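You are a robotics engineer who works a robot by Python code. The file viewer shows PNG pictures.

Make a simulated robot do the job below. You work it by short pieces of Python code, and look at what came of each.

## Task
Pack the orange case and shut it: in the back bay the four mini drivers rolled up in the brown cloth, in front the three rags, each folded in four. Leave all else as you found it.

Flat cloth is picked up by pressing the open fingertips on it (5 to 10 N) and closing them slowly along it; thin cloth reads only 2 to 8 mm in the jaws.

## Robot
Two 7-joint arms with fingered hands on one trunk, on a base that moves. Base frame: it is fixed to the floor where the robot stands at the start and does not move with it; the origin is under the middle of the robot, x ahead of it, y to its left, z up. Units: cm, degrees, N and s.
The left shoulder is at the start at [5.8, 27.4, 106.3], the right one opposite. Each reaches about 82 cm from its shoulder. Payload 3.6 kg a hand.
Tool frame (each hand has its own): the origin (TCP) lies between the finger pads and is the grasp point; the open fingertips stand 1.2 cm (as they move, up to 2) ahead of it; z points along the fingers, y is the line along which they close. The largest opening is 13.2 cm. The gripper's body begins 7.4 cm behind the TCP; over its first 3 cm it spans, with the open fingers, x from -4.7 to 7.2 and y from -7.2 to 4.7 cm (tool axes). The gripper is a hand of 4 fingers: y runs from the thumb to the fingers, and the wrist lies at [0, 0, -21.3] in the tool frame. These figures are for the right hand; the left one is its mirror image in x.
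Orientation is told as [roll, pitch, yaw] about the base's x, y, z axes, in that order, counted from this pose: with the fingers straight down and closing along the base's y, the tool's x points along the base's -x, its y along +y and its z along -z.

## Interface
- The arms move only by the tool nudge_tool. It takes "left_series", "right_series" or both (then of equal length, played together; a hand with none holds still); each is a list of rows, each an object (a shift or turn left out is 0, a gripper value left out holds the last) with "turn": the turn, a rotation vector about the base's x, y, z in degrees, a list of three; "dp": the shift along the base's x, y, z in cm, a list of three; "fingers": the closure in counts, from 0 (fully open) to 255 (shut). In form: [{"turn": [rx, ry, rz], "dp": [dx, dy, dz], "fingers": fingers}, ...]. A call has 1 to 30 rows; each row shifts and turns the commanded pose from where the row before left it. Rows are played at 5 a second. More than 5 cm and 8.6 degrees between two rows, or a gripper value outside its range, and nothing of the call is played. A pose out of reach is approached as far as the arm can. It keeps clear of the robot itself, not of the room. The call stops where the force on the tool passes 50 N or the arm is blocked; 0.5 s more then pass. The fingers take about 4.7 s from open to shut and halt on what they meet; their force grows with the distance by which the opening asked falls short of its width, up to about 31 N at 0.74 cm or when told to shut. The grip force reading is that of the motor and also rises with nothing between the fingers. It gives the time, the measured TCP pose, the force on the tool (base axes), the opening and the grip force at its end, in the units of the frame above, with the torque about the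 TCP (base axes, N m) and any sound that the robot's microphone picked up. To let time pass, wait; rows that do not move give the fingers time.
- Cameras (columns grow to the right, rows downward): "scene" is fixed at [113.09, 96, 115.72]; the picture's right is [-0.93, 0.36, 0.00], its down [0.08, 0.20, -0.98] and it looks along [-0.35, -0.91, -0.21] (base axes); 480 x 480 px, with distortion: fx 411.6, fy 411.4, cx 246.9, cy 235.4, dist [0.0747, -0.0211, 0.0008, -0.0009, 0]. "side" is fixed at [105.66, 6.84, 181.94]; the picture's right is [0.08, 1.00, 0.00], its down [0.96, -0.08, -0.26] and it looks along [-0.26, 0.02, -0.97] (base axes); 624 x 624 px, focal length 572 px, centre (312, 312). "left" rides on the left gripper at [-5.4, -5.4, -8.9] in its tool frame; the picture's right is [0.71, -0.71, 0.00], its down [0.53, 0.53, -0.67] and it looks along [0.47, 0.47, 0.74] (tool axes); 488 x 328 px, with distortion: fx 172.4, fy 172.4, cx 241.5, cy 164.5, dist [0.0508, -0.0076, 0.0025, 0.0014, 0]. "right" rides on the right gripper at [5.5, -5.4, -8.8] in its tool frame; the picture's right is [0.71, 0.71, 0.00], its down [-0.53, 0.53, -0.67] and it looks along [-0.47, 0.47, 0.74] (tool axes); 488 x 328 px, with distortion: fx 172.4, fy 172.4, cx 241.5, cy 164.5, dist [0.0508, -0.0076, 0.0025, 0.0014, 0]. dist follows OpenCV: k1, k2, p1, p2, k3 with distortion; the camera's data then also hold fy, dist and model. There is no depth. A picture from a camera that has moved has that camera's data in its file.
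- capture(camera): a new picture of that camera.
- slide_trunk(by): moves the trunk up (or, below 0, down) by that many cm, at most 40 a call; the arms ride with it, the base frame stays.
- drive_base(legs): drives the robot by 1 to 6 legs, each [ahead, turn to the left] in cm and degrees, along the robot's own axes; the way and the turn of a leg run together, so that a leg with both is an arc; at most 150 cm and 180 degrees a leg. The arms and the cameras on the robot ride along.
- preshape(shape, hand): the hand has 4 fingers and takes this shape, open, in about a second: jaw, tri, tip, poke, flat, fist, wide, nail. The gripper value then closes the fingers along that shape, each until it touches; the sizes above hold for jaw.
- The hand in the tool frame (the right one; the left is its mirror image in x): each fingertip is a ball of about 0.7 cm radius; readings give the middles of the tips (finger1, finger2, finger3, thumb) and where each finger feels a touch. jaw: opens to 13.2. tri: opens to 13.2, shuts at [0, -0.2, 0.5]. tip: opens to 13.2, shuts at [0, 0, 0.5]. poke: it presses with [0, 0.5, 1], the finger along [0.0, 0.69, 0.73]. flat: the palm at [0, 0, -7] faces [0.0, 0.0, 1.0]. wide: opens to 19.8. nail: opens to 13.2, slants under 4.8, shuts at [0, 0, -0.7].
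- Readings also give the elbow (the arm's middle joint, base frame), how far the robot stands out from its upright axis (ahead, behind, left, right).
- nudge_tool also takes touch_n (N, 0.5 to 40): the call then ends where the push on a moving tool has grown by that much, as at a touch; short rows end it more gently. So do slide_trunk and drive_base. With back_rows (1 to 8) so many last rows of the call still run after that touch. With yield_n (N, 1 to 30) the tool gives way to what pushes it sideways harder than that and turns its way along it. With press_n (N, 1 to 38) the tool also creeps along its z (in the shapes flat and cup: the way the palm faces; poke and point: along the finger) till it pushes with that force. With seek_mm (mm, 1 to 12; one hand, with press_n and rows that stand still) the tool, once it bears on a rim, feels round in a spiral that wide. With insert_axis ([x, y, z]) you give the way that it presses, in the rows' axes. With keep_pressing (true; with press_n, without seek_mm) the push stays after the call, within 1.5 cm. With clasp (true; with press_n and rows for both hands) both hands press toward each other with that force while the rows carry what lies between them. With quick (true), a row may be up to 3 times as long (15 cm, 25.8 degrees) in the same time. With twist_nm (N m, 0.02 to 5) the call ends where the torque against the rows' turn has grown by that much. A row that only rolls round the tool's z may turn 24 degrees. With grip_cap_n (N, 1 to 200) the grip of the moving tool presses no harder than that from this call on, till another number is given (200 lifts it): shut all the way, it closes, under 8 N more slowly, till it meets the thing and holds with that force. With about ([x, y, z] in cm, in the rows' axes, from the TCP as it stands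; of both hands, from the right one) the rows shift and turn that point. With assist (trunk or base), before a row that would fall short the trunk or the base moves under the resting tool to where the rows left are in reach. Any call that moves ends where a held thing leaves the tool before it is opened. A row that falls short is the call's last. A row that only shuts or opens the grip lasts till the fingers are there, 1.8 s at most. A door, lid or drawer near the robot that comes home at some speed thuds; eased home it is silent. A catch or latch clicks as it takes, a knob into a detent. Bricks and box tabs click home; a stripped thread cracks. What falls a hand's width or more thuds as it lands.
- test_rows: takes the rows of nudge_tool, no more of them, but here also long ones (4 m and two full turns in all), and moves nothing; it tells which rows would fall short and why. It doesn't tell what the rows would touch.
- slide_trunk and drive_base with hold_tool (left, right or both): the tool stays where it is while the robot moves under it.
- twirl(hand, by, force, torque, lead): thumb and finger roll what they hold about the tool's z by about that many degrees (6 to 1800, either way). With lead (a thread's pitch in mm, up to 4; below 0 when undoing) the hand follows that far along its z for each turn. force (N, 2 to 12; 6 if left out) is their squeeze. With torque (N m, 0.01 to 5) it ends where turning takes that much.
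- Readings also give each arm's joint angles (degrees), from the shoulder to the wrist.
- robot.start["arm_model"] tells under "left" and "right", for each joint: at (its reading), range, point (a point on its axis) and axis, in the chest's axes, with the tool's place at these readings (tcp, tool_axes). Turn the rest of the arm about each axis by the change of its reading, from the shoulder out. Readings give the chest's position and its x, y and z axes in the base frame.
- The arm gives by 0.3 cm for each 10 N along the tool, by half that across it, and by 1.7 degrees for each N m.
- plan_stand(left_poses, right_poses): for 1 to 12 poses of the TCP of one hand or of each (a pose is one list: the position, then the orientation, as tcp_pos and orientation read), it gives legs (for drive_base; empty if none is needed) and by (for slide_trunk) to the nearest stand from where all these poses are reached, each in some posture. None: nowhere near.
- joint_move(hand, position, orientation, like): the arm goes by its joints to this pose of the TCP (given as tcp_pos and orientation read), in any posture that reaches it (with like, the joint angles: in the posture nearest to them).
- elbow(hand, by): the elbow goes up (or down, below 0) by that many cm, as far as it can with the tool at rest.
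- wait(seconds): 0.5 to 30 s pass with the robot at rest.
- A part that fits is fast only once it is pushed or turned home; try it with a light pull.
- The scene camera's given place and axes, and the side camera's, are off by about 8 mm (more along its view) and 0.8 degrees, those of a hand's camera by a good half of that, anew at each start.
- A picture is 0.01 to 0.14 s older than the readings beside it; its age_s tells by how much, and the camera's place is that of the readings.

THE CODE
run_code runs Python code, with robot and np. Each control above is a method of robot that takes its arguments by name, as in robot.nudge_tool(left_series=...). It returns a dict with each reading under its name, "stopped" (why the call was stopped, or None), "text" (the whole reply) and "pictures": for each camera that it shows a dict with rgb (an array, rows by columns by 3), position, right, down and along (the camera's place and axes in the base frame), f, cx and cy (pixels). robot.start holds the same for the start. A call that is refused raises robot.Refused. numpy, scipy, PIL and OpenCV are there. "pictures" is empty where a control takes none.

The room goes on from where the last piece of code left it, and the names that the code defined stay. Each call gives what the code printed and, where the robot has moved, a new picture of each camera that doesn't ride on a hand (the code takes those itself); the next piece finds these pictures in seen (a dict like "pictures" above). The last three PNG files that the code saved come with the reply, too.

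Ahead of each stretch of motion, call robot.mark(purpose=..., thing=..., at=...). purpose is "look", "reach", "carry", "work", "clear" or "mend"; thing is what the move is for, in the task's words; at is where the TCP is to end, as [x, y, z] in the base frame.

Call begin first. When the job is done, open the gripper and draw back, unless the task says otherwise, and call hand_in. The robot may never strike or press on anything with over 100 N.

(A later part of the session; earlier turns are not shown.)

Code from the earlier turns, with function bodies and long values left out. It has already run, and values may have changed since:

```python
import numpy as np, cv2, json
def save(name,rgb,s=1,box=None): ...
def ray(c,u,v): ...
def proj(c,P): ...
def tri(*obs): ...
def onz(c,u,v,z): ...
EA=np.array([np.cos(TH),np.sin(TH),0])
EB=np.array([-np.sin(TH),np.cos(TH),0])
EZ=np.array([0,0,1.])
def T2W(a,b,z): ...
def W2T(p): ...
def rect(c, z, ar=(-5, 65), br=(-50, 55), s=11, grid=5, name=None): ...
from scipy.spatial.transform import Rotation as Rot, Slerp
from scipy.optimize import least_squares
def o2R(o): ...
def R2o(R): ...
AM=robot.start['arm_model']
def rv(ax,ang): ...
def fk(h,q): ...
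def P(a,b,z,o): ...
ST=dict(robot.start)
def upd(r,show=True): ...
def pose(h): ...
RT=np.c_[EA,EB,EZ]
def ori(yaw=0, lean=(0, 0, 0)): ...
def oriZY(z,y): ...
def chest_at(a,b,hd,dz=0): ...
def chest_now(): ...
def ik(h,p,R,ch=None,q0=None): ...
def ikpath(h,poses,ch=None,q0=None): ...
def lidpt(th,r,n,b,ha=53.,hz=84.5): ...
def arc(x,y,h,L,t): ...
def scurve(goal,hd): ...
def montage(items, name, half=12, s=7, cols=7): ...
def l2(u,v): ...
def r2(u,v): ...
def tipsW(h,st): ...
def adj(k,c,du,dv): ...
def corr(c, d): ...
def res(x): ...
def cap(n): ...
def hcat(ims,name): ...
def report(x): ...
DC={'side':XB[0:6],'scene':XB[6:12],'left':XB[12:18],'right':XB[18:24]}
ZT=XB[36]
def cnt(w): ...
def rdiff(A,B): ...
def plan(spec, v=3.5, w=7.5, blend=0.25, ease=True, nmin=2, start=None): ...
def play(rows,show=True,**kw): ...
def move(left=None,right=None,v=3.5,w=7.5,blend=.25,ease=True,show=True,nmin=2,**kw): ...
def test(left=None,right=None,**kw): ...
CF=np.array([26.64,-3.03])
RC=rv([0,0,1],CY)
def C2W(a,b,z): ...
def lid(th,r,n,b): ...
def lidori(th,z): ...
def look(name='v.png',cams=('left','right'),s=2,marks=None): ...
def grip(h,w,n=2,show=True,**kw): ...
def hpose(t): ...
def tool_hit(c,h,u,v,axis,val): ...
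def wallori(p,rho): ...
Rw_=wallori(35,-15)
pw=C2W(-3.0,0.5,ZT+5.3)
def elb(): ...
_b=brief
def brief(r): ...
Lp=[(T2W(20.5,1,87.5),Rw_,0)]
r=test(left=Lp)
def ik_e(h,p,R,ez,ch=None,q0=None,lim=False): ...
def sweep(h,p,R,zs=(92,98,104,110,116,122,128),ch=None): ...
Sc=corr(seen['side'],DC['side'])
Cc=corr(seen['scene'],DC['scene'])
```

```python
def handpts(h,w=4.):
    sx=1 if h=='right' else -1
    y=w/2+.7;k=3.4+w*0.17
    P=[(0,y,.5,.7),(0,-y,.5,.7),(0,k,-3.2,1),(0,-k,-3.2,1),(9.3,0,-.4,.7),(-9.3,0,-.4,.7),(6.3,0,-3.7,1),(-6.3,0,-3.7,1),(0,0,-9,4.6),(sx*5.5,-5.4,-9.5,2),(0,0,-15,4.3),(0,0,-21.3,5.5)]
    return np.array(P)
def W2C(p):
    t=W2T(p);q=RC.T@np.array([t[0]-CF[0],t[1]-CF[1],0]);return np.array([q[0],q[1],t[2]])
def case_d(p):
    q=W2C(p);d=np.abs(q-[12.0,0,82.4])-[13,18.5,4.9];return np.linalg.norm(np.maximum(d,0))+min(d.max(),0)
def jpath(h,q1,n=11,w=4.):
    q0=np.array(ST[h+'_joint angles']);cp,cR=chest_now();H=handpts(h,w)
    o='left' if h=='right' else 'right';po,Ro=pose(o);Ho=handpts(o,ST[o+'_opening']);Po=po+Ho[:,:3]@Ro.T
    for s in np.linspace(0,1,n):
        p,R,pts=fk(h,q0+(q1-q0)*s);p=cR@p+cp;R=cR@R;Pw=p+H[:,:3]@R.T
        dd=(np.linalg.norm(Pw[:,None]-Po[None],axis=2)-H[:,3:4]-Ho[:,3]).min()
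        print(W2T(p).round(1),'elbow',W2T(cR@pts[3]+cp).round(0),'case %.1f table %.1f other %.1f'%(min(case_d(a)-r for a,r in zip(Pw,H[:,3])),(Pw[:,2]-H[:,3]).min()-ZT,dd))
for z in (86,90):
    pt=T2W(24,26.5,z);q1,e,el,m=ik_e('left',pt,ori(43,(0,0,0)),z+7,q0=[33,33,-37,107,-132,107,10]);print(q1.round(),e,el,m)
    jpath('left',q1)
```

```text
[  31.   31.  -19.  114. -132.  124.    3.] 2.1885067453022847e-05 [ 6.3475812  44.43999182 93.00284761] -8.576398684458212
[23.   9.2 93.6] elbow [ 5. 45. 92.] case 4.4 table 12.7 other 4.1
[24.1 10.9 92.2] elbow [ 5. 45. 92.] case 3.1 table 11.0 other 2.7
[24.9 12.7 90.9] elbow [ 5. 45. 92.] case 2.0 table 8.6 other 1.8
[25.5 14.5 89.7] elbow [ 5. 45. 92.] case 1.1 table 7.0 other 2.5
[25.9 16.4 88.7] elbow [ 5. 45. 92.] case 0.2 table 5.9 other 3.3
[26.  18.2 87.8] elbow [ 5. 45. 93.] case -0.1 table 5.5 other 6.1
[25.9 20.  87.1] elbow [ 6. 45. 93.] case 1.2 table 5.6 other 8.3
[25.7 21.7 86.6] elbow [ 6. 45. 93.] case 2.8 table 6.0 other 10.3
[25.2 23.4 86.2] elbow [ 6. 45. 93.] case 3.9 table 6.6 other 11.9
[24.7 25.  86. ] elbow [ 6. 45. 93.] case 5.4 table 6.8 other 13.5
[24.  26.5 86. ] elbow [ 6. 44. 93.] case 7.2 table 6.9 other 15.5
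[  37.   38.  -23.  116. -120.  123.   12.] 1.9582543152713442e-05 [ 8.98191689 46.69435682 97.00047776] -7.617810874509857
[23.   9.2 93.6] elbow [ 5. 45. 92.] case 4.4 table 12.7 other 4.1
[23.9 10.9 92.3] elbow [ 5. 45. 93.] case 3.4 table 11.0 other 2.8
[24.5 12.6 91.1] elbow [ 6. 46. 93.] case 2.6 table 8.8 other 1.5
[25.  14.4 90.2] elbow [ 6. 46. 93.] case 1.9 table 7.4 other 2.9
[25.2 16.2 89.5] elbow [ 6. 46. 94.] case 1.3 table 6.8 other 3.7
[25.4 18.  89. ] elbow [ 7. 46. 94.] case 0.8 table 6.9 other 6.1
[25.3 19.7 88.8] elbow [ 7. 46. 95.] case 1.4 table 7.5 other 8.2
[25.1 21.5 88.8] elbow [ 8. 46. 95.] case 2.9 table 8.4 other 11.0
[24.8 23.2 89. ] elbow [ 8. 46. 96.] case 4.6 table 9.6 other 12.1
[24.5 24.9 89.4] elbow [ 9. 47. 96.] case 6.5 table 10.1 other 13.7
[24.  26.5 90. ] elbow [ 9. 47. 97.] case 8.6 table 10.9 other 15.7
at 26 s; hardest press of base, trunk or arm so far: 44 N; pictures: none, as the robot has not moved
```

```python
def q2pose(h,q):
    cp,cR=chest_now();p,R,pts=fk(h,q);return cR@p+cp,cR@R
def jpath2(h,q0,q1,n=7,w=4.):
    keep=ST[h+'_joint angles'];ST[h+'_joint angles']=list(q0);jpath(h,q1,n,w);ST[h+'_joint angles']=keep
qa=np.array([29,33,-14,118,-140,85,-100.])
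jpath('left',qa,7)
pt=T2W(24.6,25.6,ZT+3.2);qb,e,el,m=ik_e('left',pt,ori(44,(-3,-3,0)),93.5,q0=[33,33,-37,107,-132,107,10]);print(qb.round(),e,el,m)
jpath2('left',qa,qb,9,13)
```

```text
[23.   9.2 93.6] elbow [ 5. 45. 92.] case 4.4 table 12.7 other 4.1
[25.5 10.9 93.5] elbow [ 5. 45. 92.] case 3.3 table 12.7 other 1.8
[27.9 12.7 93.5] elbow [ 5. 45. 92.] case 3.3 table 11.9 other 0.4
[30.  14.7 93.5] elbow [ 5. 45. 93.] case 3.6 table 11.0 other 3.3
[32.  16.7 93.6] elbow [ 5. 46. 93.] case 3.9 table 10.4 other 6.3
[33.7 18.8 93.7] elbow [ 5. 46. 93.] case 4.6 table 9.9 other 9.5
[35.2 21.  93.8] elbow [ 6. 46. 93.] case 5.7 table 9.6 other 11.9
[  28.   37.  -28.  112. -132.  107.    6.] 1.055148160098822e-05 [ 4.94867848 47.12328796 93.50070555] 7.644455593083151
[35.2 21.  93.8] elbow [ 6. 46. 93.] case 3.7 table 9.6 other 8.5
[34.1 21.2 91.8] elbow [ 6. 46. 93.] case 2.8 table 7.8 other 7.7
[32.9 21.5 89.9] elbow [ 5. 46. 93.] case 1.9 table 6.5 other 7.3
[31.7 21.9 88.1] elbow [ 5. 46. 93.] case 0.8 table 5.7 other 7.3
[30.3 22.5 86.5] elbow [ 5. 46. 93.] case -0.4 table 5.1 other 7.8
[29.  23.1 84.9] elbow [ 5. 47. 93.] case -0.3 table 4.2 other 8.9
[27.5 23.9 83.5] elbow [ 5. 47. 93.] case 0.8 table 2.9 other 10.5
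[26.1 24.7 82.2] elbow [ 5. 47. 93.] case 2.2 table 2.1 other 12.6
[24.6 25.6 81.1] elbow [ 5. 47. 94.] case 4.1 table 1.5 other 14.4
at 26 s; hardest press of base, trunk or arm so far: 44 N; pictures: none, as the robot has not moved
```

```python
def jclear(h,q0,q1,n=9,w=4.,skip=0):
    cp,cR=chest_now();H=handpts(h,w);o='left' if h=='right' else 'right';po,Ro=pose(o);Ho=handpts(o,ST[o+'_opening']);Po=po+Ho[:,:3]@Ro.T;m=[];E=[]
    for s in np.linspace(0,1,n)[skip:]:
        p,R,pts=fk(h,q0+(q1-q0)*s);p=cR@p+cp;R=cR@R;Pw=p+H[:,:3]@R.T
        m.append(min((np.linalg.norm(Pw[:,None]-Po[None],axis=2)-H[:,3:4]-Ho[:,3]).min(),min(case_d(a)-r for a,r in zip(Pw,H[:,3])),(Pw[:,2]-H[:,3]).min()-ZT+2.5));E.append(W2T(cR@pts[3]+cp))
    return min(m),np.array(E)
q0=np.array(ST['left_joint angles']);rg=np.array(AM['left']['range'])
from scipy.optimize import minimize
def cost(q):
    a,E=jclear('left',q0,q,7,3,1);b,_=jclear('left',q,qb,8,13)
    return -min(a,3.8)-min(b,3.8)+0.25*np.linalg.norm(E[-1]-[5,46,93])+0.01*(np.linalg.norm(q-q0)+np.linalg.norm(q-qb))+np.maximum(0,q-rg[:,1]+4).sum()+np.maximum(0,rg[:,0]+4-q).sum()
best=None
for s0 in([28,35,-14,125,-135,85,-110.],[28,35,-15,135,-135,100,-70.],[28,35,-5,125,-140,100,-90.]):
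    s=minimize(cost,s0,method='Powell',options={'maxfev':900})
    print(s.fun,s.x.round())
    if best is None or s.fun<best.fun:best=s
qa=best.x;jpath('left',qa,7,3);jpath2('left',qa,qb,9,13)
```

```text
-3.656346304606896 [  29.   42.  -11.  125. -135.  111.  -88.]
-5.258496972261245 [  30.   28.   53.  123. -142.   94.  -51.]
-4.109090902164574 [  29.   39.  -17.  125. -153.  110.  -90.]
[23.   9.2 93.6] elbow [ 5. 45. 92.] case 4.6 table 13.1 other 4.4
[29.7 14.6 99.3] elbow [ 5. 45. 92.] case 9.4 table 17.2 other 3.8
[ 34.3  21.8 104.7] elbow [ 5. 45. 93.] case 15.8 table 20.0 other 12.2
[ 36.9  30.2 109.2] elbow [ 6. 46. 93.] case 22.3 table 22.6 other 21.5
[ 37.3  39.3 112.4] elbow [ 6. 46. 93.] case 27.8 table 25.2 other 32.1
[ 35.7  48.4 114.1] elbow [ 5. 46. 93.] case 33.3 table 27.9 other 39.6
[ 32.3  56.9 114.1] elbow [ 5. 46. 93.] case 39.2 table 30.5 other 45.3
[ 32.3  56.9 114.1] elbow [ 5. 46. 93.] case 39.2 table 29.7 other 45.3
[ 35.1  51.  112.1] elbow [ 5. 46. 93.] case 33.5 table 27.7 other 39.4
[ 36.8  45.2 109.2] elbow [ 5. 46. 93.] case 27.7 table 24.9 other 33.5
[ 37.3  39.7 105.4] elbow [ 6. 46. 94.] case 21.9 table 21.4 other 27.5
[ 36.7  35.  101. ] elbow [ 6. 47. 94.] case 16.2 table 17.4 other 21.9
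[35.  31.1 96.1] elbow [ 6. 47. 94.] case 10.9 table 13.2 other 17.2
[32.3 28.1 91. ] elbow [ 5. 47. 94.] case 6.3 table 9.0 other 14.3
[28.8 26.3 85.9] elbow [ 5. 47. 94.] case 4.6 table 5.0 other 14.0
[24.6 25.6 81.1] elbow [ 5. 47. 94.] case 4.1 table 1.5 other 14.4
at 26 s; hardest press of base, trunk or arm so far: 44 N; pictures: none, as the robot has not moved
```

```python
res_=[]
for q3 in(0,8,16,24):
  for q5 in(-150,-142,-132):
    for q7 in(-110,-85,-60):
      for q4 in(122,132):
        q=np.array([29,33,q3,q4,q5,100,q7],float);res_.append((min(jclear('left',q0,q,9,3,1)[0],jclear('left',q,qb,9,13)[0]),q))
for q3 in(0,8,16,24):
    b=max([r for r in res_ if r[1][2]==q3],key=lambda r:r[0]);print(b,W2T(q2pose('left',b[1])[0]))
```

```text
(np.float64(1.1916762077072018), array([  29.,   33.,    0.,  122., -150.,  100., -110.])) [36.49061477 32.14898745 98.97489661]
(np.float64(1.3160569626988021), array([  29.,   33.,    8.,  122., -142.,  100., -110.])) [ 36.23009462  33.51213458 101.54783509]
(np.float64(1.3118529066984914), array([  29.,   33.,   16.,  132., -132.,  100., -110.])) [ 32.4877209   31.86042018 108.03793685]
(np.float64(0.9165965870724637), array([  29.,   33.,   24.,  132., -132.,  100., -110.])) [ 32.7076229   36.08297583 110.85359825]
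at 26 s; hardest press of base, trunk or arm so far: 44 N; pictures: none, as the robot has not moved
```

```python
qa=np.array([29.,33.,8.,122.,-142.,100.,-110.]);jpath('left',qa,9,3);jpath2('left',qa,qb,9,13)
```

```text
[23.   9.2 93.6] elbow [ 5. 45. 92.] case 4.6 table 13.1 other 4.4
[26.  11.7 94.7] elbow [ 5. 45. 92.] case 4.7 table 14.1 other 1.4
[28.6 14.5 95.8] elbow [ 5. 46. 93.] case 5.8 table 15.0 other 1.3
[30.8 17.5 96.9] elbow [ 5. 46. 93.] case 7.2 table 15.5 other 5.2
[32.6 20.6 98. ] elbow [ 5. 46. 93.] case 9.1 table 16.0 other 9.8
[34.1 23.8 99. ] elbow [ 5. 46. 93.] case 11.6 table 16.4 other 14.0
[35.2 27.  99.9] elbow [ 5. 46. 93.] case 14.3 table 16.8 other 17.1
[ 35.9  30.3 100.8] elbow [ 6. 46. 94.] case 17.1 table 17.2 other 20.4
[ 36.2  33.5 101.5] elbow [ 6. 47. 94.] case 19.9 table 17.5 other 23.3
[ 36.2  33.5 101.5] elbow [ 6. 47. 94.] case 16.1 table 17.5 other 22.0
[35.5 31.7 99. ] elbow [ 6. 47. 94.] case 13.3 table 14.8 other 19.1
[34.6 30.1 96.3] elbow [ 6. 47. 94.] case 10.7 table 12.6 other 16.5
[33.4 28.7 93.7] elbow [ 5. 47. 94.] case 8.2 table 10.7 other 14.4
[32.  27.6 91. ] elbow [ 5. 47. 94.] case 5.8 table 9.1 other 12.7
[30.4 26.7 88.4] elbow [ 5. 47. 94.] case 3.8 table 7.7 other 11.8
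[28.6 26.1 85.9] elbow [ 5. 47. 94.] case 2.9 table 5.3 other 11.9
[26.7 25.7 83.4] elbow [ 5. 47. 94.] case 3.2 table 3.2 other 13.0
[24.6 25.6 81.1] elbow [ 5. 47. 94.] case 4.1 table 1.5 other 14.4
at 26 s; hardest press of base, trunk or arm so far: 44 N; pictures: none, as the robot has not moved
```

```python
res_=[]
for q2 in(33,42):
 for q3 in(-12,0,12):
  for q5 in(-152,-142,-130):
    for q7 in(-120,-80,-40,-10):
      for q4 in(128,138):
        q=np.array([29,q2,q3,q4,q5,110,q7],float);res_.append((min(jclear('left',q0,q,11,3,1)[0],jclear('left',q,qb,9,13)[0]),q))
res_.sort(key=lambda r:-r[0])
for b in res_[:6]:print(b,W2T(q2pose('left',b[1])[0]).round())
```

```text
(np.float64(3.267567993843473), array([  29.,   42.,  -12.,  128., -142.,  110., -120.])) [30. 31. 95.]
(np.float64(3.0164966102610578), array([  29.,   42.,  -12.,  128., -152.,  110., -120.])) [32. 34. 96.]
(np.float64(2.8387197934663835), array([  29.,   42.,  -12.,  128., -130.,  110., -120.])) [27. 28. 94.]
(np.float64(2.763759491370144), array([  29.,   42.,  -12.,  138., -142.,  110., -120.])) [27. 28. 98.]
(np.float64(2.7287842073645), array([  29.,   42.,  -12.,  138., -152.,  110., -120.])) [ 30.  31. 100.]
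(np.float64(2.543217531867663), array([  29.,   42.,    0.,  128., -130.,  110., -120.])) [30. 32. 99.]
at 26 s; hardest press of base, trunk or arm so far: 44 N; pictures: none, as the robot has not moved
```

```python
def jmove(h,q=None,p=None,R=None,show=True):
    if p is None: p,R=q2pose(h,q)
    kw={'like':[float(a) for a in q]} if q is not None else {}
    return upd(robot.joint_move(hand=h,position=[float(a) for a in p],orientation=[float(a) for a in R2o(R)],**kw),show)
qa=np.array([29.,40.,-12.,128.,-142.,108.,-118.]);print(jclear('left',q0,qa,11,3,1))
robot.mark(purpose='mend',thing='brown cloth caught at the left elbow',at=T2W(24.6,25.6,ZT+1.2).tolist())
r=jmove('left',qa)
```

```text
(np.float64(2.9627477242575067), array([[ 4.69222196, 45.6534253 , 92.38530597],
       [ 4.80224102, 46.02574941, 92.68731079],
       [ 4.90377985, 46.39881246, 92.99406726],
       [ 4.9966513 , 46.77233618, 93.30536845],
       [ 5.08068466, 47.14603907, 93.62099744],
       [ 5.15572611, 47.51963719, 93.94072776],
       [ 5.22163911, 47.89284484, 94.26432393],
       [ 5.27830481, 48.26537544, 94.59154196],
       [ 5.32562235, 48.6369422 , 94.92212992],
       [ 5.36350911, 49.00725893, 95.25582855]]))
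t=27.6 stopped=None
 l: T[30.22, 29.42, 94.88] o[29.3, -11.9, -68.2] F[0.5, -0.1, 0.2] open 1.82 g 0.1 q[31, 48, -17, 128, -137, 103, -111]
 r: T[29.89, -2.7, 89.68] o[0.2, 0.2, -78.0] F[-2.0, -2.1, -5.0] open 0.0 g 9.8 q[109, 21, -114, 76, 122, -58, 54]
  right_touch: [None, None, None, [0.03, -0.55, -0.05]]
elbows [ 5.7 51.7 98.3] [ 13.9 -22.5 125.2]
at 28 s; hardest press of base, trunk or arm so far: 44 N; pictures: scene, side
```

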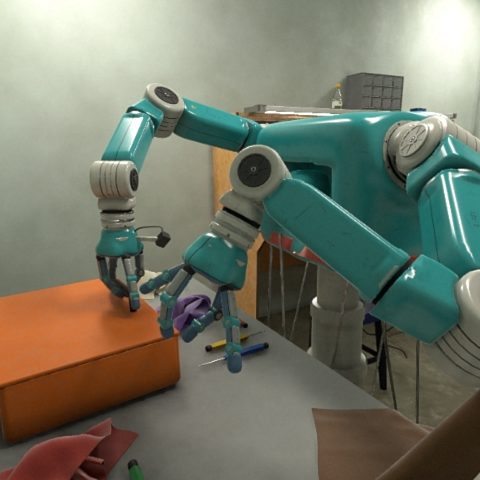

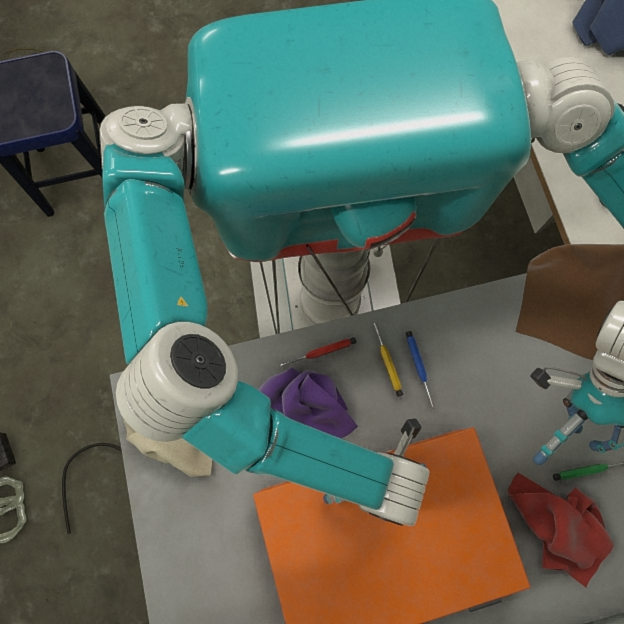

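```python
save('c.png',seen['scene']['rgb'],5,(280,240,480,480))
save('s.png',seen['side']['rgb'],5,(470,160,624,400))
V=look()
Sc=corr(seen['side'],DC['side']);Cc=corr(seen['scene'],DC['scene'])
print(W2T(onz(Sc,516,331,ZT)),W2T(onz(Cc,312,408,ZT)))
```

```text
[10.34987941 31.2628945  77.86186156] [10.17205357 30.89383605 77.86186156]
at 28 s; hardest press of base, trunk or arm so far: 44 N; pictures: c.png, s.png, v.png
```

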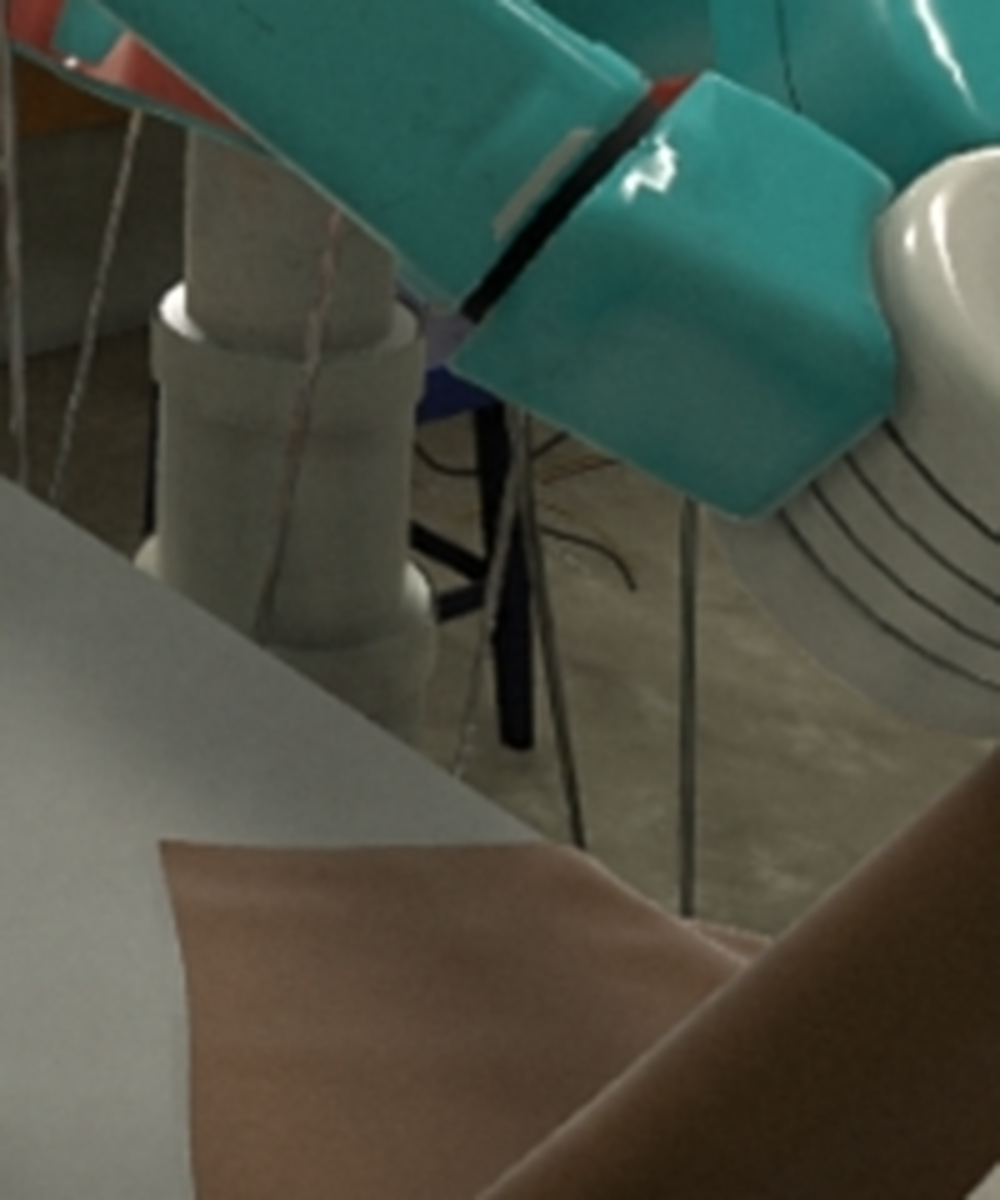

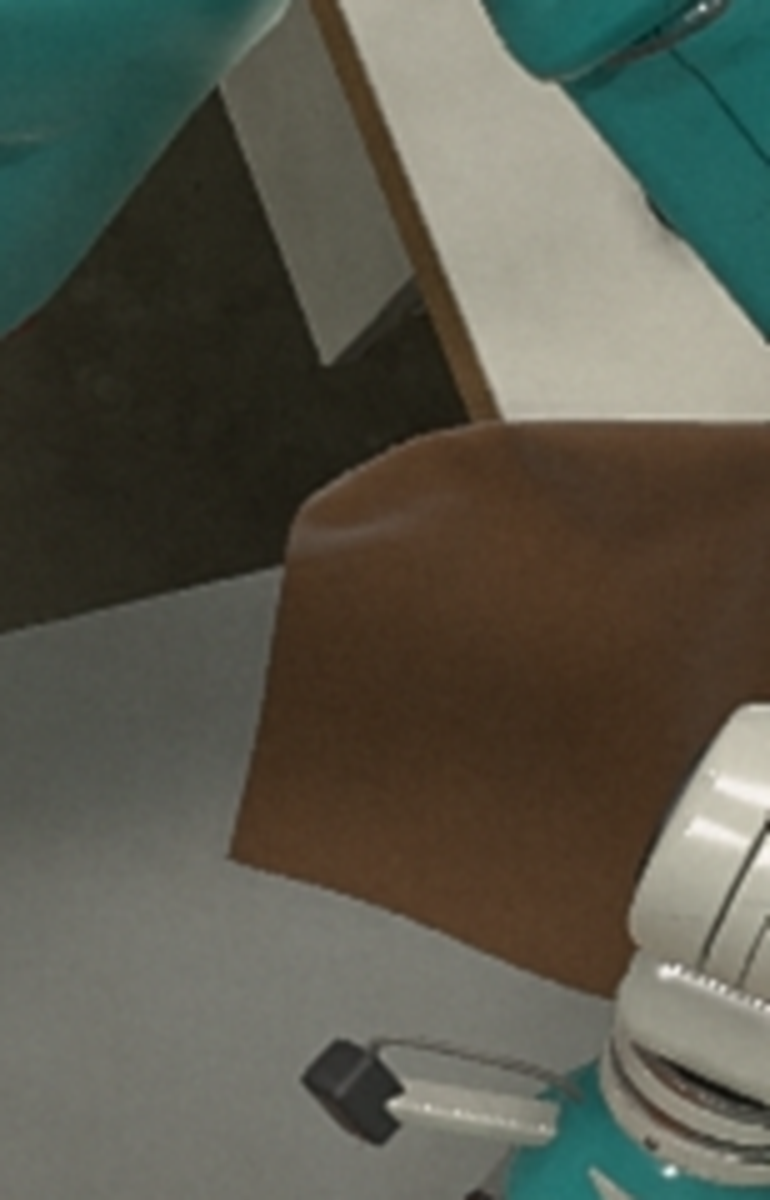

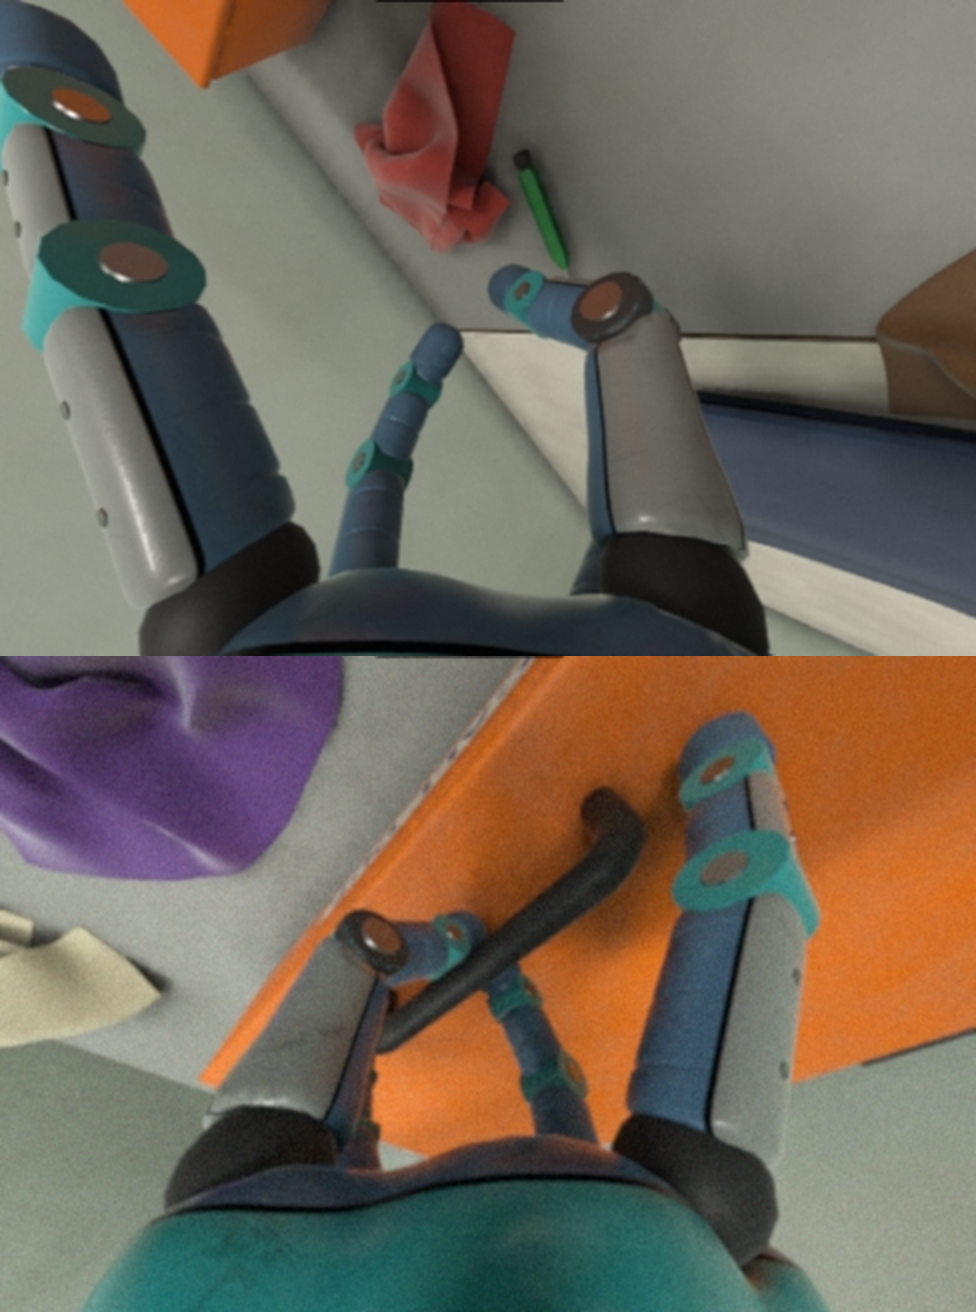

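```python
q0=np.array(ST['left_joint angles'])
pre=pw-3.5*Rw_[:,2]
qw,e,el,m=ik_e('left',pre,Rw_,113,q0=[92,3,-112,101,-150,89,-25]);print(qw.round(),e,el,m)
jpath('left',qw,13,2)
```

```text
[  92.    3. -109.  108. -150.   96.  -26.] 8.773149772163857e-06 [ 17.31264665  19.5357158  113.00044872] 13.904998830743693
[30.1 29.4 95. ] elbow [ 6. 52. 98.] case 10.4 table 14.9 other 14.5
[30.1 24.5 94.1] elbow [ 8. 49. 98.] case 8.7 table 13.6 other 10.2
[29.6 19.7 93.3] elbow [10. 47. 99.] case 5.3 table 12.5 other 6.5
[28.6 15.2 92.6] elbow [12. 44. 99.] case 3.5 table 11.7 other 2.2
[27.3 11.  92. ] elbow [ 14.  41. 100.] case 2.9 table 11.0 other 0.3
[25.8  7.3 91.2] elbow [ 15.  38. 101.] case 1.4 table 10.3 other -0.1
[24.1  4.2 90.4] elbow [ 17.  36. 103.] case 2.3 table 9.5 other -1.0
[22.5  1.7 89.4] elbow [ 18.  33. 104.] case 2.1 table 8.7 other 0.2
[21.1 -0.1 88.4] elbow [ 18.  30. 106.] case 2.4 table 7.7 other 2.5
[20.2 -1.4 87.3] elbow [ 18.  27. 108.] case 3.1 table 6.7 other 4.3
[19.7 -2.1 86.3] elbow [ 18.  24. 109.] case 3.6 table 5.7 other 4.9
[19.9 -2.3 85.5] elbow [ 18.  22. 111.] case 3.5 table 4.8 other 5.3
[20.7 -2.3 85.1] elbow [ 17.  20. 113.] case 2.8 table 4.4 other 5.2
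at 28 s; hardest press of base, trunk or arm so far: 44 N; pictures: none, as the robot has not moved
```

```python
res_=[];Rc=pose('left')[1]
for a in(15,19):
  for b in(10,18):
    for z in(87,91):
      for nm,Rv in(('cur',Rc),('mid',Slerp([0,1],Rot.from_matrix([Rc,Rw_]))(.5).as_matrix()),('v',ori(-85,(0,-20,0)))):
        for ez in(106,114):
          q,e,el,m=ik_e('left',T2W(a,b,z),Rv,ez,q0=(q0+qw)/2)
          if e<.05 and m>8: res_.append((round(min(jclear('left',q0,q,9,2,1)[0],jclear('left',q,qw,9,2)[0]),1),(a,b,z,nm,ez),q.round(),el.round(),round(m),round(np.abs(q-q0).sum()+np.abs(q-qw).sum())))
res_.sort(key=lambda r:(-r[0],r[-1]))
for r in res_[:10]:print(r)
```

```text
(np.float64(2.8), (15, 10, 87, 'cur', 106), array([  68.,   30.,  -85.,  136., -143.,  104.,  -44.]), array([ 18.,  37., 106.]), 8, 340)
(np.float64(2.8), (15, 10, 87, 'v', 106), array([  68.,   31.,  -77.,  130., -129.,  102.,  -62.]), array([ 18.,  37., 106.]), 13, 342)
(np.float64(2.8), (19, 18, 87, 'v', 106), array([  59.,   48.,  -69.,  135., -130.,   97.,  -76.]), array([ 14.,  47., 106.]), 9, 347)
(np.float64(2.3), (19, 10, 91, 'v', 106), array([  66.,   32.,  -65.,  126., -125.,  107.,  -72.]), array([ 18.,  38., 106.]), 8, 354)
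(np.float64(2.1), (19, 10, 87, 'cur', 106), array([  67.,   34.,  -80.,  131., -143.,   99.,  -52.]), array([ 17.,  39., 106.]), 13, 327)
(np.float64(1.8), (19, 10, 87, 'v', 106), array([  66.,   33.,  -73.,  124., -129.,  100.,  -70.]), array([ 18.,  38., 106.]), 15, 338)
(np.float64(1.6), (19, 10, 91, 'cur', 106), array([  66.,   33.,  -71.,  133., -139.,  106.,  -56.]), array([ 18.,  39., 106.]), 9, 339)
(np.float64(1.3), (19, 18, 87, 'v', 114), array([  76.,   51.,  -88.,  135., -126.,   84.,  -66.]), array([ 17.,  46., 114.]), 9, 389)
(np.float64(1.2), (19, 10, 87, 'v', 114), array([  82.,   35.,  -89.,  124., -122.,   85.,  -60.]), array([ 20.,  37., 114.]), 20, 375)
(np.float64(0.9), (19, 10, 87, 'mid', 114), array([  86.,   29., -104.,  133., -150.,   96.,  -30.]), array([ 20.,  33., 114.]), 11, 333)
at 28 s; hardest press of base, trunk or arm so far: 44 N; pictures: none, as the robot has not moved
```

```python
qv=np.array([68.,31.,-77.,130.,-129.,102.,-62.]);jpath('left',qv,7,2);jpath2('left',qv,qw,7,2)
robot.mark(purpose='reach',thing='front wall of the orange case, to steady it',at=pw.tolist())
r=jmove('left',qv)
```

```text
[30.1 29.4 95. ] elbow [ 6. 52. 98.] case 10.4 table 14.9 other 14.5
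[28.6 23.5 94. ] elbow [ 8. 49. 99.] case 8.5 table 13.6 other 8.9
[26.3 18.4 92.9] elbow [ 11.  47. 100.] case 4.5 table 12.5 other 4.9
[23.5 14.4 91.8] elbow [ 13.  45. 101.] case 3.6 table 11.6 other 3.2
[20.5 11.6 90.4] elbow [ 15.  42. 102.] case 3.5 table 10.6 other 4.0
[17.7 10.1 88.8] elbow [ 17.  40. 104.] case 5.1 table 9.2 other 6.2
[15.4  9.9 87.1] elbow [ 18.  37. 106.] case 7.2 table 7.5 other 8.0
[15.4  9.9 87.1] elbow [ 18.  37. 106.] case 7.2 table 7.5 other 8.0
[16.   7.6 86.4] elbow [ 19.  34. 107.] case 6.7 table 6.7 other 7.2
[16.8  5.5 85.7] elbow [ 19.  31. 108.] case 6.1 table 5.9 other 7.0
[17.6  3.5 85.2] elbow [ 19.  28. 109.] case 5.4 table 5.3 other 7.1
[18.5  1.6 84.9] elbow [ 19.  25. 111.] case 4.6 table 4.8 other 7.4
[19.6 -0.3 84.8] elbow [ 18.  22. 112.] case 3.7 table 4.6 other 6.4
[20.7 -2.3 85.1] elbow [ 17.  20. 113.] case 2.8 table 4.4 other 5.2
t=30.3 stopped=None
 l: T[15.37, 9.82, 87.14] o[20.4, -1.9, -76.3] F[0.4, 0.0, 0.3] open 1.82 g 0.1 q[69, 31, -78, 130, -128, 101, -61]
 r: T[29.91, -2.7, 89.7] o[0.2, 0.1, -78.0] F[-2.1, -2.0, -4.8] open 0.0 g 9.6 q[109, 21, -114, 76, 122, -58, 54]
  right_touch: [None, None, None, [-0.05, -0.53, 0.0]]
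elbows [ 18.2  37.  106.9] [ 13.9 -22.5 125.2]
at 31 s; hardest press of base, trunk or arm so far: 44 N; pictures: scene, side
```

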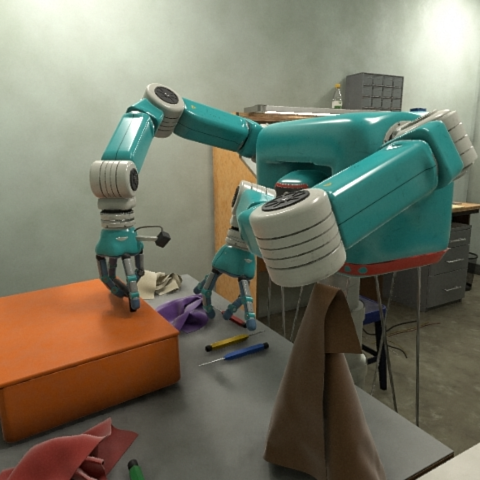

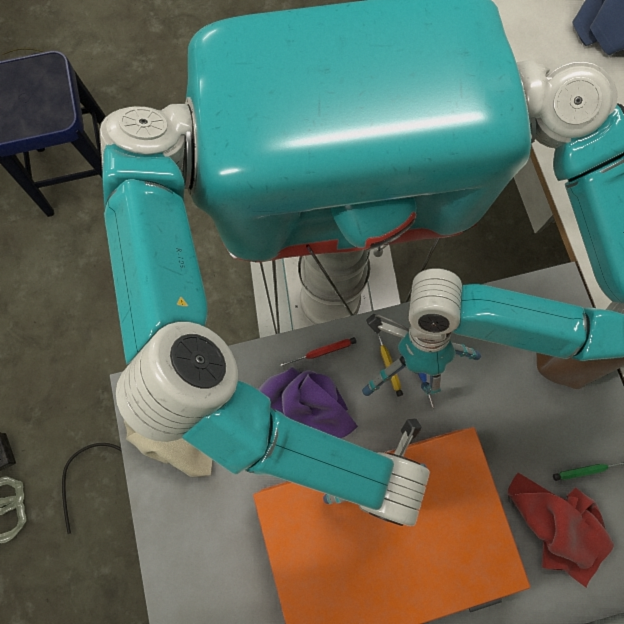

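```python
r=jmove('left',qw)
r=move(left=[(pw-1.0*Rw_[:,2]+0.3*EZ,Rw_,0)],v=1.0,show=False,grip_cap_n=30)
d=RT@RC@np.array([1,0,-0.1])
r=move(left=[(pose('left')[0]+3.2*d,Rw_)],v=0.4,ease=False,touch_n=3)
V=look()
```

```text
t=34.7 stopped=None
 l: T[20.85, -2.36, 85.08] o[54.8, -15.2, -78.4] F[0.3, 0.7, 0.5] open 1.82 g 0.2 q[93, 3, -109, 108, -149, 96, -25]
 r: T[29.97, -2.71, 89.79] o[0.3, 0.2, -78.0] F[-2.0, -1.8, -4.6] open 0.0 g 10.2 q[109, 21, -114, 76, 122, -58, 54]
elbows [ 17.3  19.3 113.6] [ 13.9 -22.6 125.3]
t=39.0 stopped=stopped in row 8 (left hand): the force on the tool changed by as much as was asked; the commanded pose now lies on the row's line, as far along as the tool got
 l: T[24.91, -2.38, 83.75] o[55.2, -14.9, -77.9] F[-0.8, 0.1, 0.6] open 0.07 g 3.1 q[95, 4, -114, 101, -148, 87, -25]
 r: T[29.97, -2.66, 89.83] o[0.2, 0.2, -78.0] F[-0.2, -0.2, -6.1] open 0.0 g 10.2 q[109, 21, -114, 76, 122, -58, 54]
  right_touch: [None, [0.12, 0.21, -0.06], None, [-0.04, -0.41, -0.04]]
  stopped in row 8 (left hand): the force on the tool changed by as much as was asked; the commanded pose now lies on the row's line, as far along as the tool got
elbows [ 17.4  19.3 114.5] [ 13.8 -22.5 125.3]
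at 40 s; hardest press of base, trunk or arm so far: 44 N; pictures: scene, side, v.png
```

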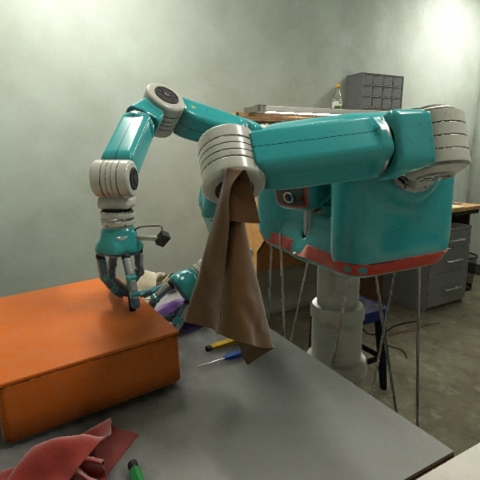

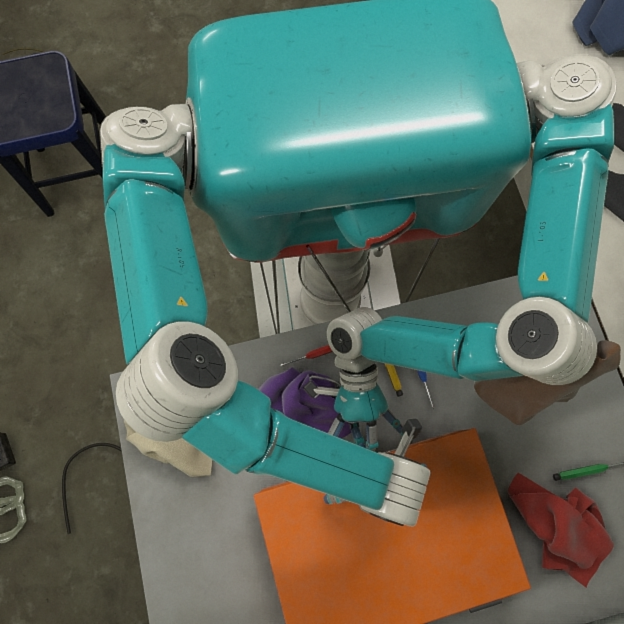

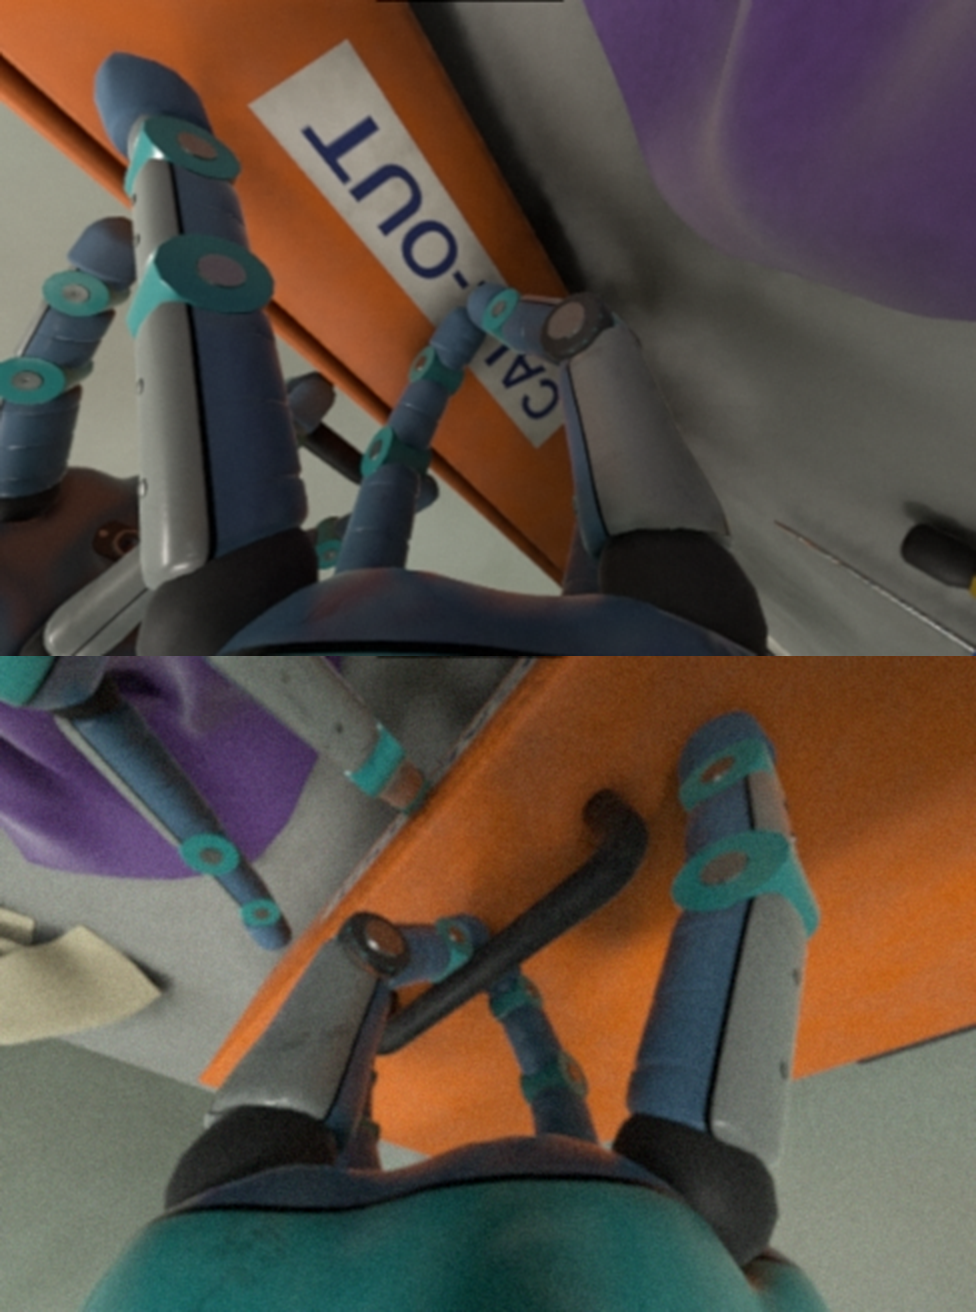

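```python
robot.mark(purpose='work',thing='orange case: steady its body and pull the lid off its catch',at=hpose(6)[0].tolist())
r=upd(robot.nudge_tool(right_series=[{'dp':[0,0,-.1],'fingers':255},{'dp':[0,0,-.1]}],grip_cap_n=28))
ax=(RT@RC@np.array([1,0,-0.15])).tolist()
r=upd(robot.nudge_tool(left_series=[{'dp':[0,0,0]}]*6,press_n=14,insert_axis=ax,keep_pressing=True))
```

```text
t=40.7 stopped=None
 l: T[24.87, -2.4, 83.76] o[55.2, -14.9, -77.9] F[-0.4, -0.3, 0.4] open 0.07 g 3.3 q[95, 4, -114, 101, -148, 87, -25]
 r: T[29.93, -2.72, 89.73] o[0.2, 0.1, -78.0] F[-1.9, 0.0, -5.0] open 0.0 g 27.9 q[109, 21, -114, 76, 122, -58, 54]
elbows [ 17.4  19.3 114.5] [ 13.9 -22.5 125.2]
t=42.8 stopped=None
 l: T[26.06, -2.42, 83.5] o[55.1, -14.9, -78.1] F[-6.2, -0.9, 1.7] open 0.37 g 3.2 q[95, 4, -114, 100, -149, 85, -26]
 r: T[30.09, -2.74, 89.54] o[0.2, 0.1, -78.0] F[4.0, 0.4, -8.2] open 0.0 g 27.7 q[109, 21, -114, 76, 122, -58, 54]
  left_mean force: [-5.76, -0.91, 1.76]
  left_still pressing with: 14
  left_touch: [None, [0.0, 2.12, -0.34], None, None]
  right_mean force: [3.0, 0.41, -8.16]
elbows [ 17.5  19.7 114.5] [ 13.9 -22.5 125. ]
at 43 s; hardest press of base, trunk or arm so far: 44 N; pictures: scene, side
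```

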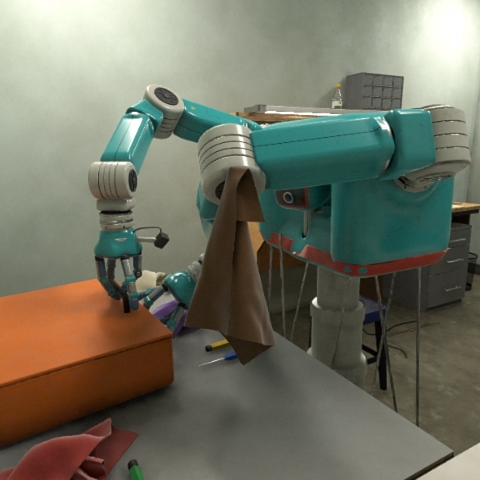

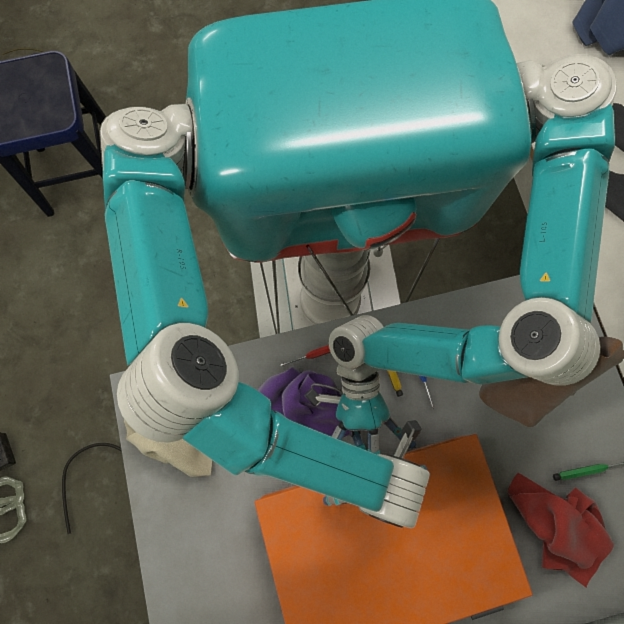

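```python
r=upd(robot.nudge_tool(right_series=[{'dp':[0,0,0]}]*4+[{'dp':[0.02,0,.2]}]*8))
V=look(cams=('left',))
```

```text
t=46.1 stopped=None
 l: T[27.18, -2.38, 83.21] o[55.2, -14.9, -78.2] F[-9.6, -2.0, 0.2] open 0.74 g 2.4 q[94, 5, -114, 98, -149, 83, -26]
 r: T[30.51, -2.81, 91.15] o[0.3, 0.2, -78.1] F[8.3, 1.8, -3.7] open 0.35 g 7.1 q[110, 22, -113, 75, 122, -60, 53]
  left_still pressing with: 14
  left_touch: [None, [0.05, 1.92, -0.32], None, None]
  right_touch: [None, [0.01, 2.1, -1.07], None, None]
elbows [ 17.7  20.  114.4] [ 13.8 -22.8 125.7]
at 47 s; hardest press of base, trunk or arm so far: 44 N; pictures: scene, side, v.png
```

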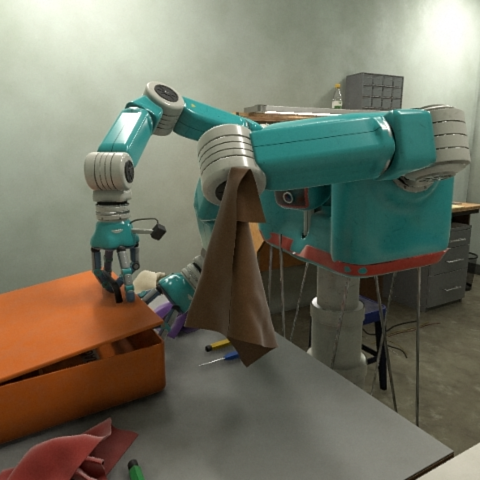

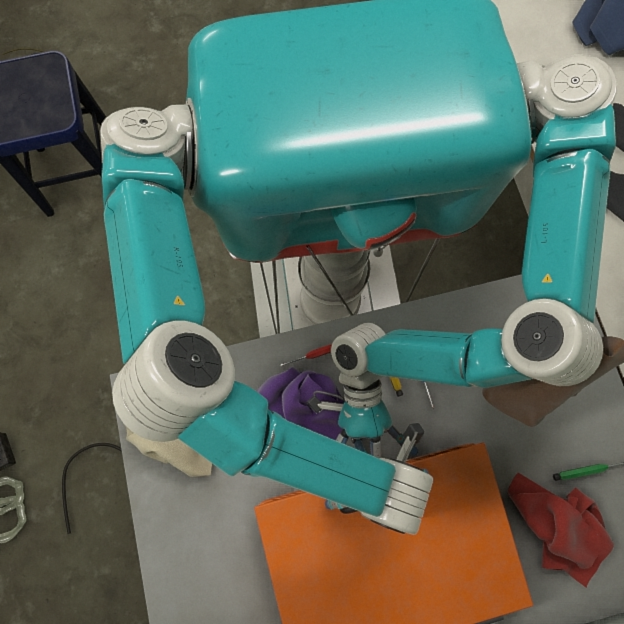

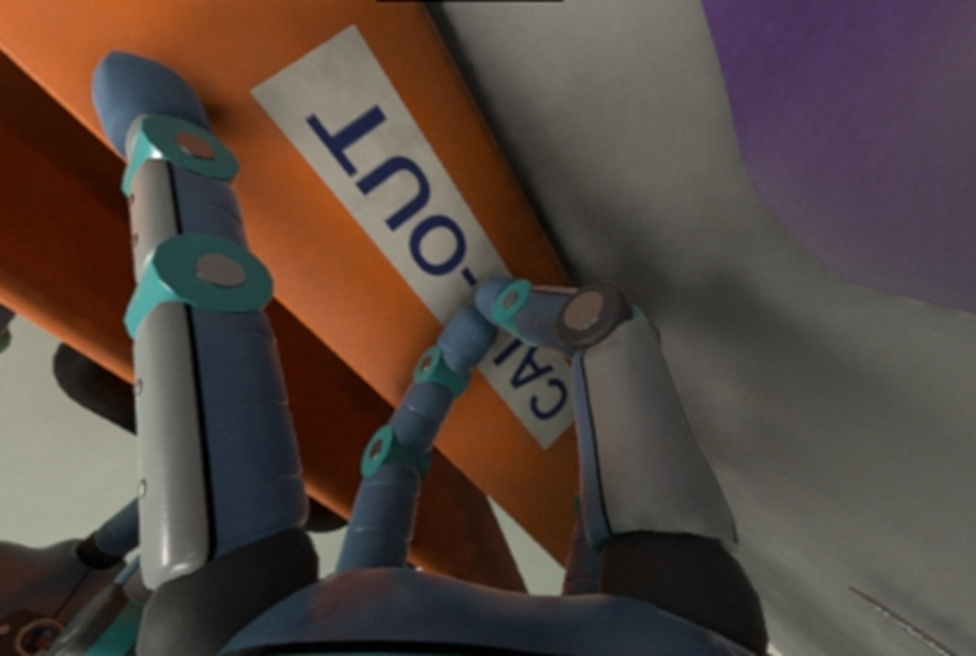

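```python
CF=np.array([26.64+0.6,-3.03])
robot.mark(purpose='work',thing='lid of the orange case',at=hpose(30)[0].tolist())
pl,Rl=pose('left')
r=move(left=[(pl-1.5*EA,Rl),(pl-3*EA+EZ*.5,Rl),(pl-4.5*EA+1.5*EZ+.5*EB,Rl),(pl-5.5*EA+2.5*EZ+2*EB,Rl)],right=[hpose(t) for t in(7,14,22,30)],v=1.3)
V=look()
Sc=corr(seen['side'],DC['side']);Cc=corr(seen['scene'],DC['scene'])
save('c.png',seen['scene']['rgb'],4,(0,200,260,480))
```

```text
t=50.3 stopped=None
 l: T[22.42, -0.25, 85.79] o[55.2, -14.9, -78.0] F[-0.1, 0.0, 0.0] open 1.36 g 6.5 q[97, 6, -113, 111, -148, 93, -22]
 r: T[35.29, -2.42, 99.75] o[-0.2, -0.2, -78.2] F[3.9, -0.1, -5.3] open 0.78 g 28.2 q[112, 18, -107, 56, 128, -76, 42]
  right_touch: [None, [0.02, 1.47, -0.7], None, None]
elbows [ 17.8  20.1 116. ] [ 13.4 -20.5 126.8]
at 52 s; hardest press of base, trunk or arm so far: 44 N; pictures: scene, side, v.png, c.png
```

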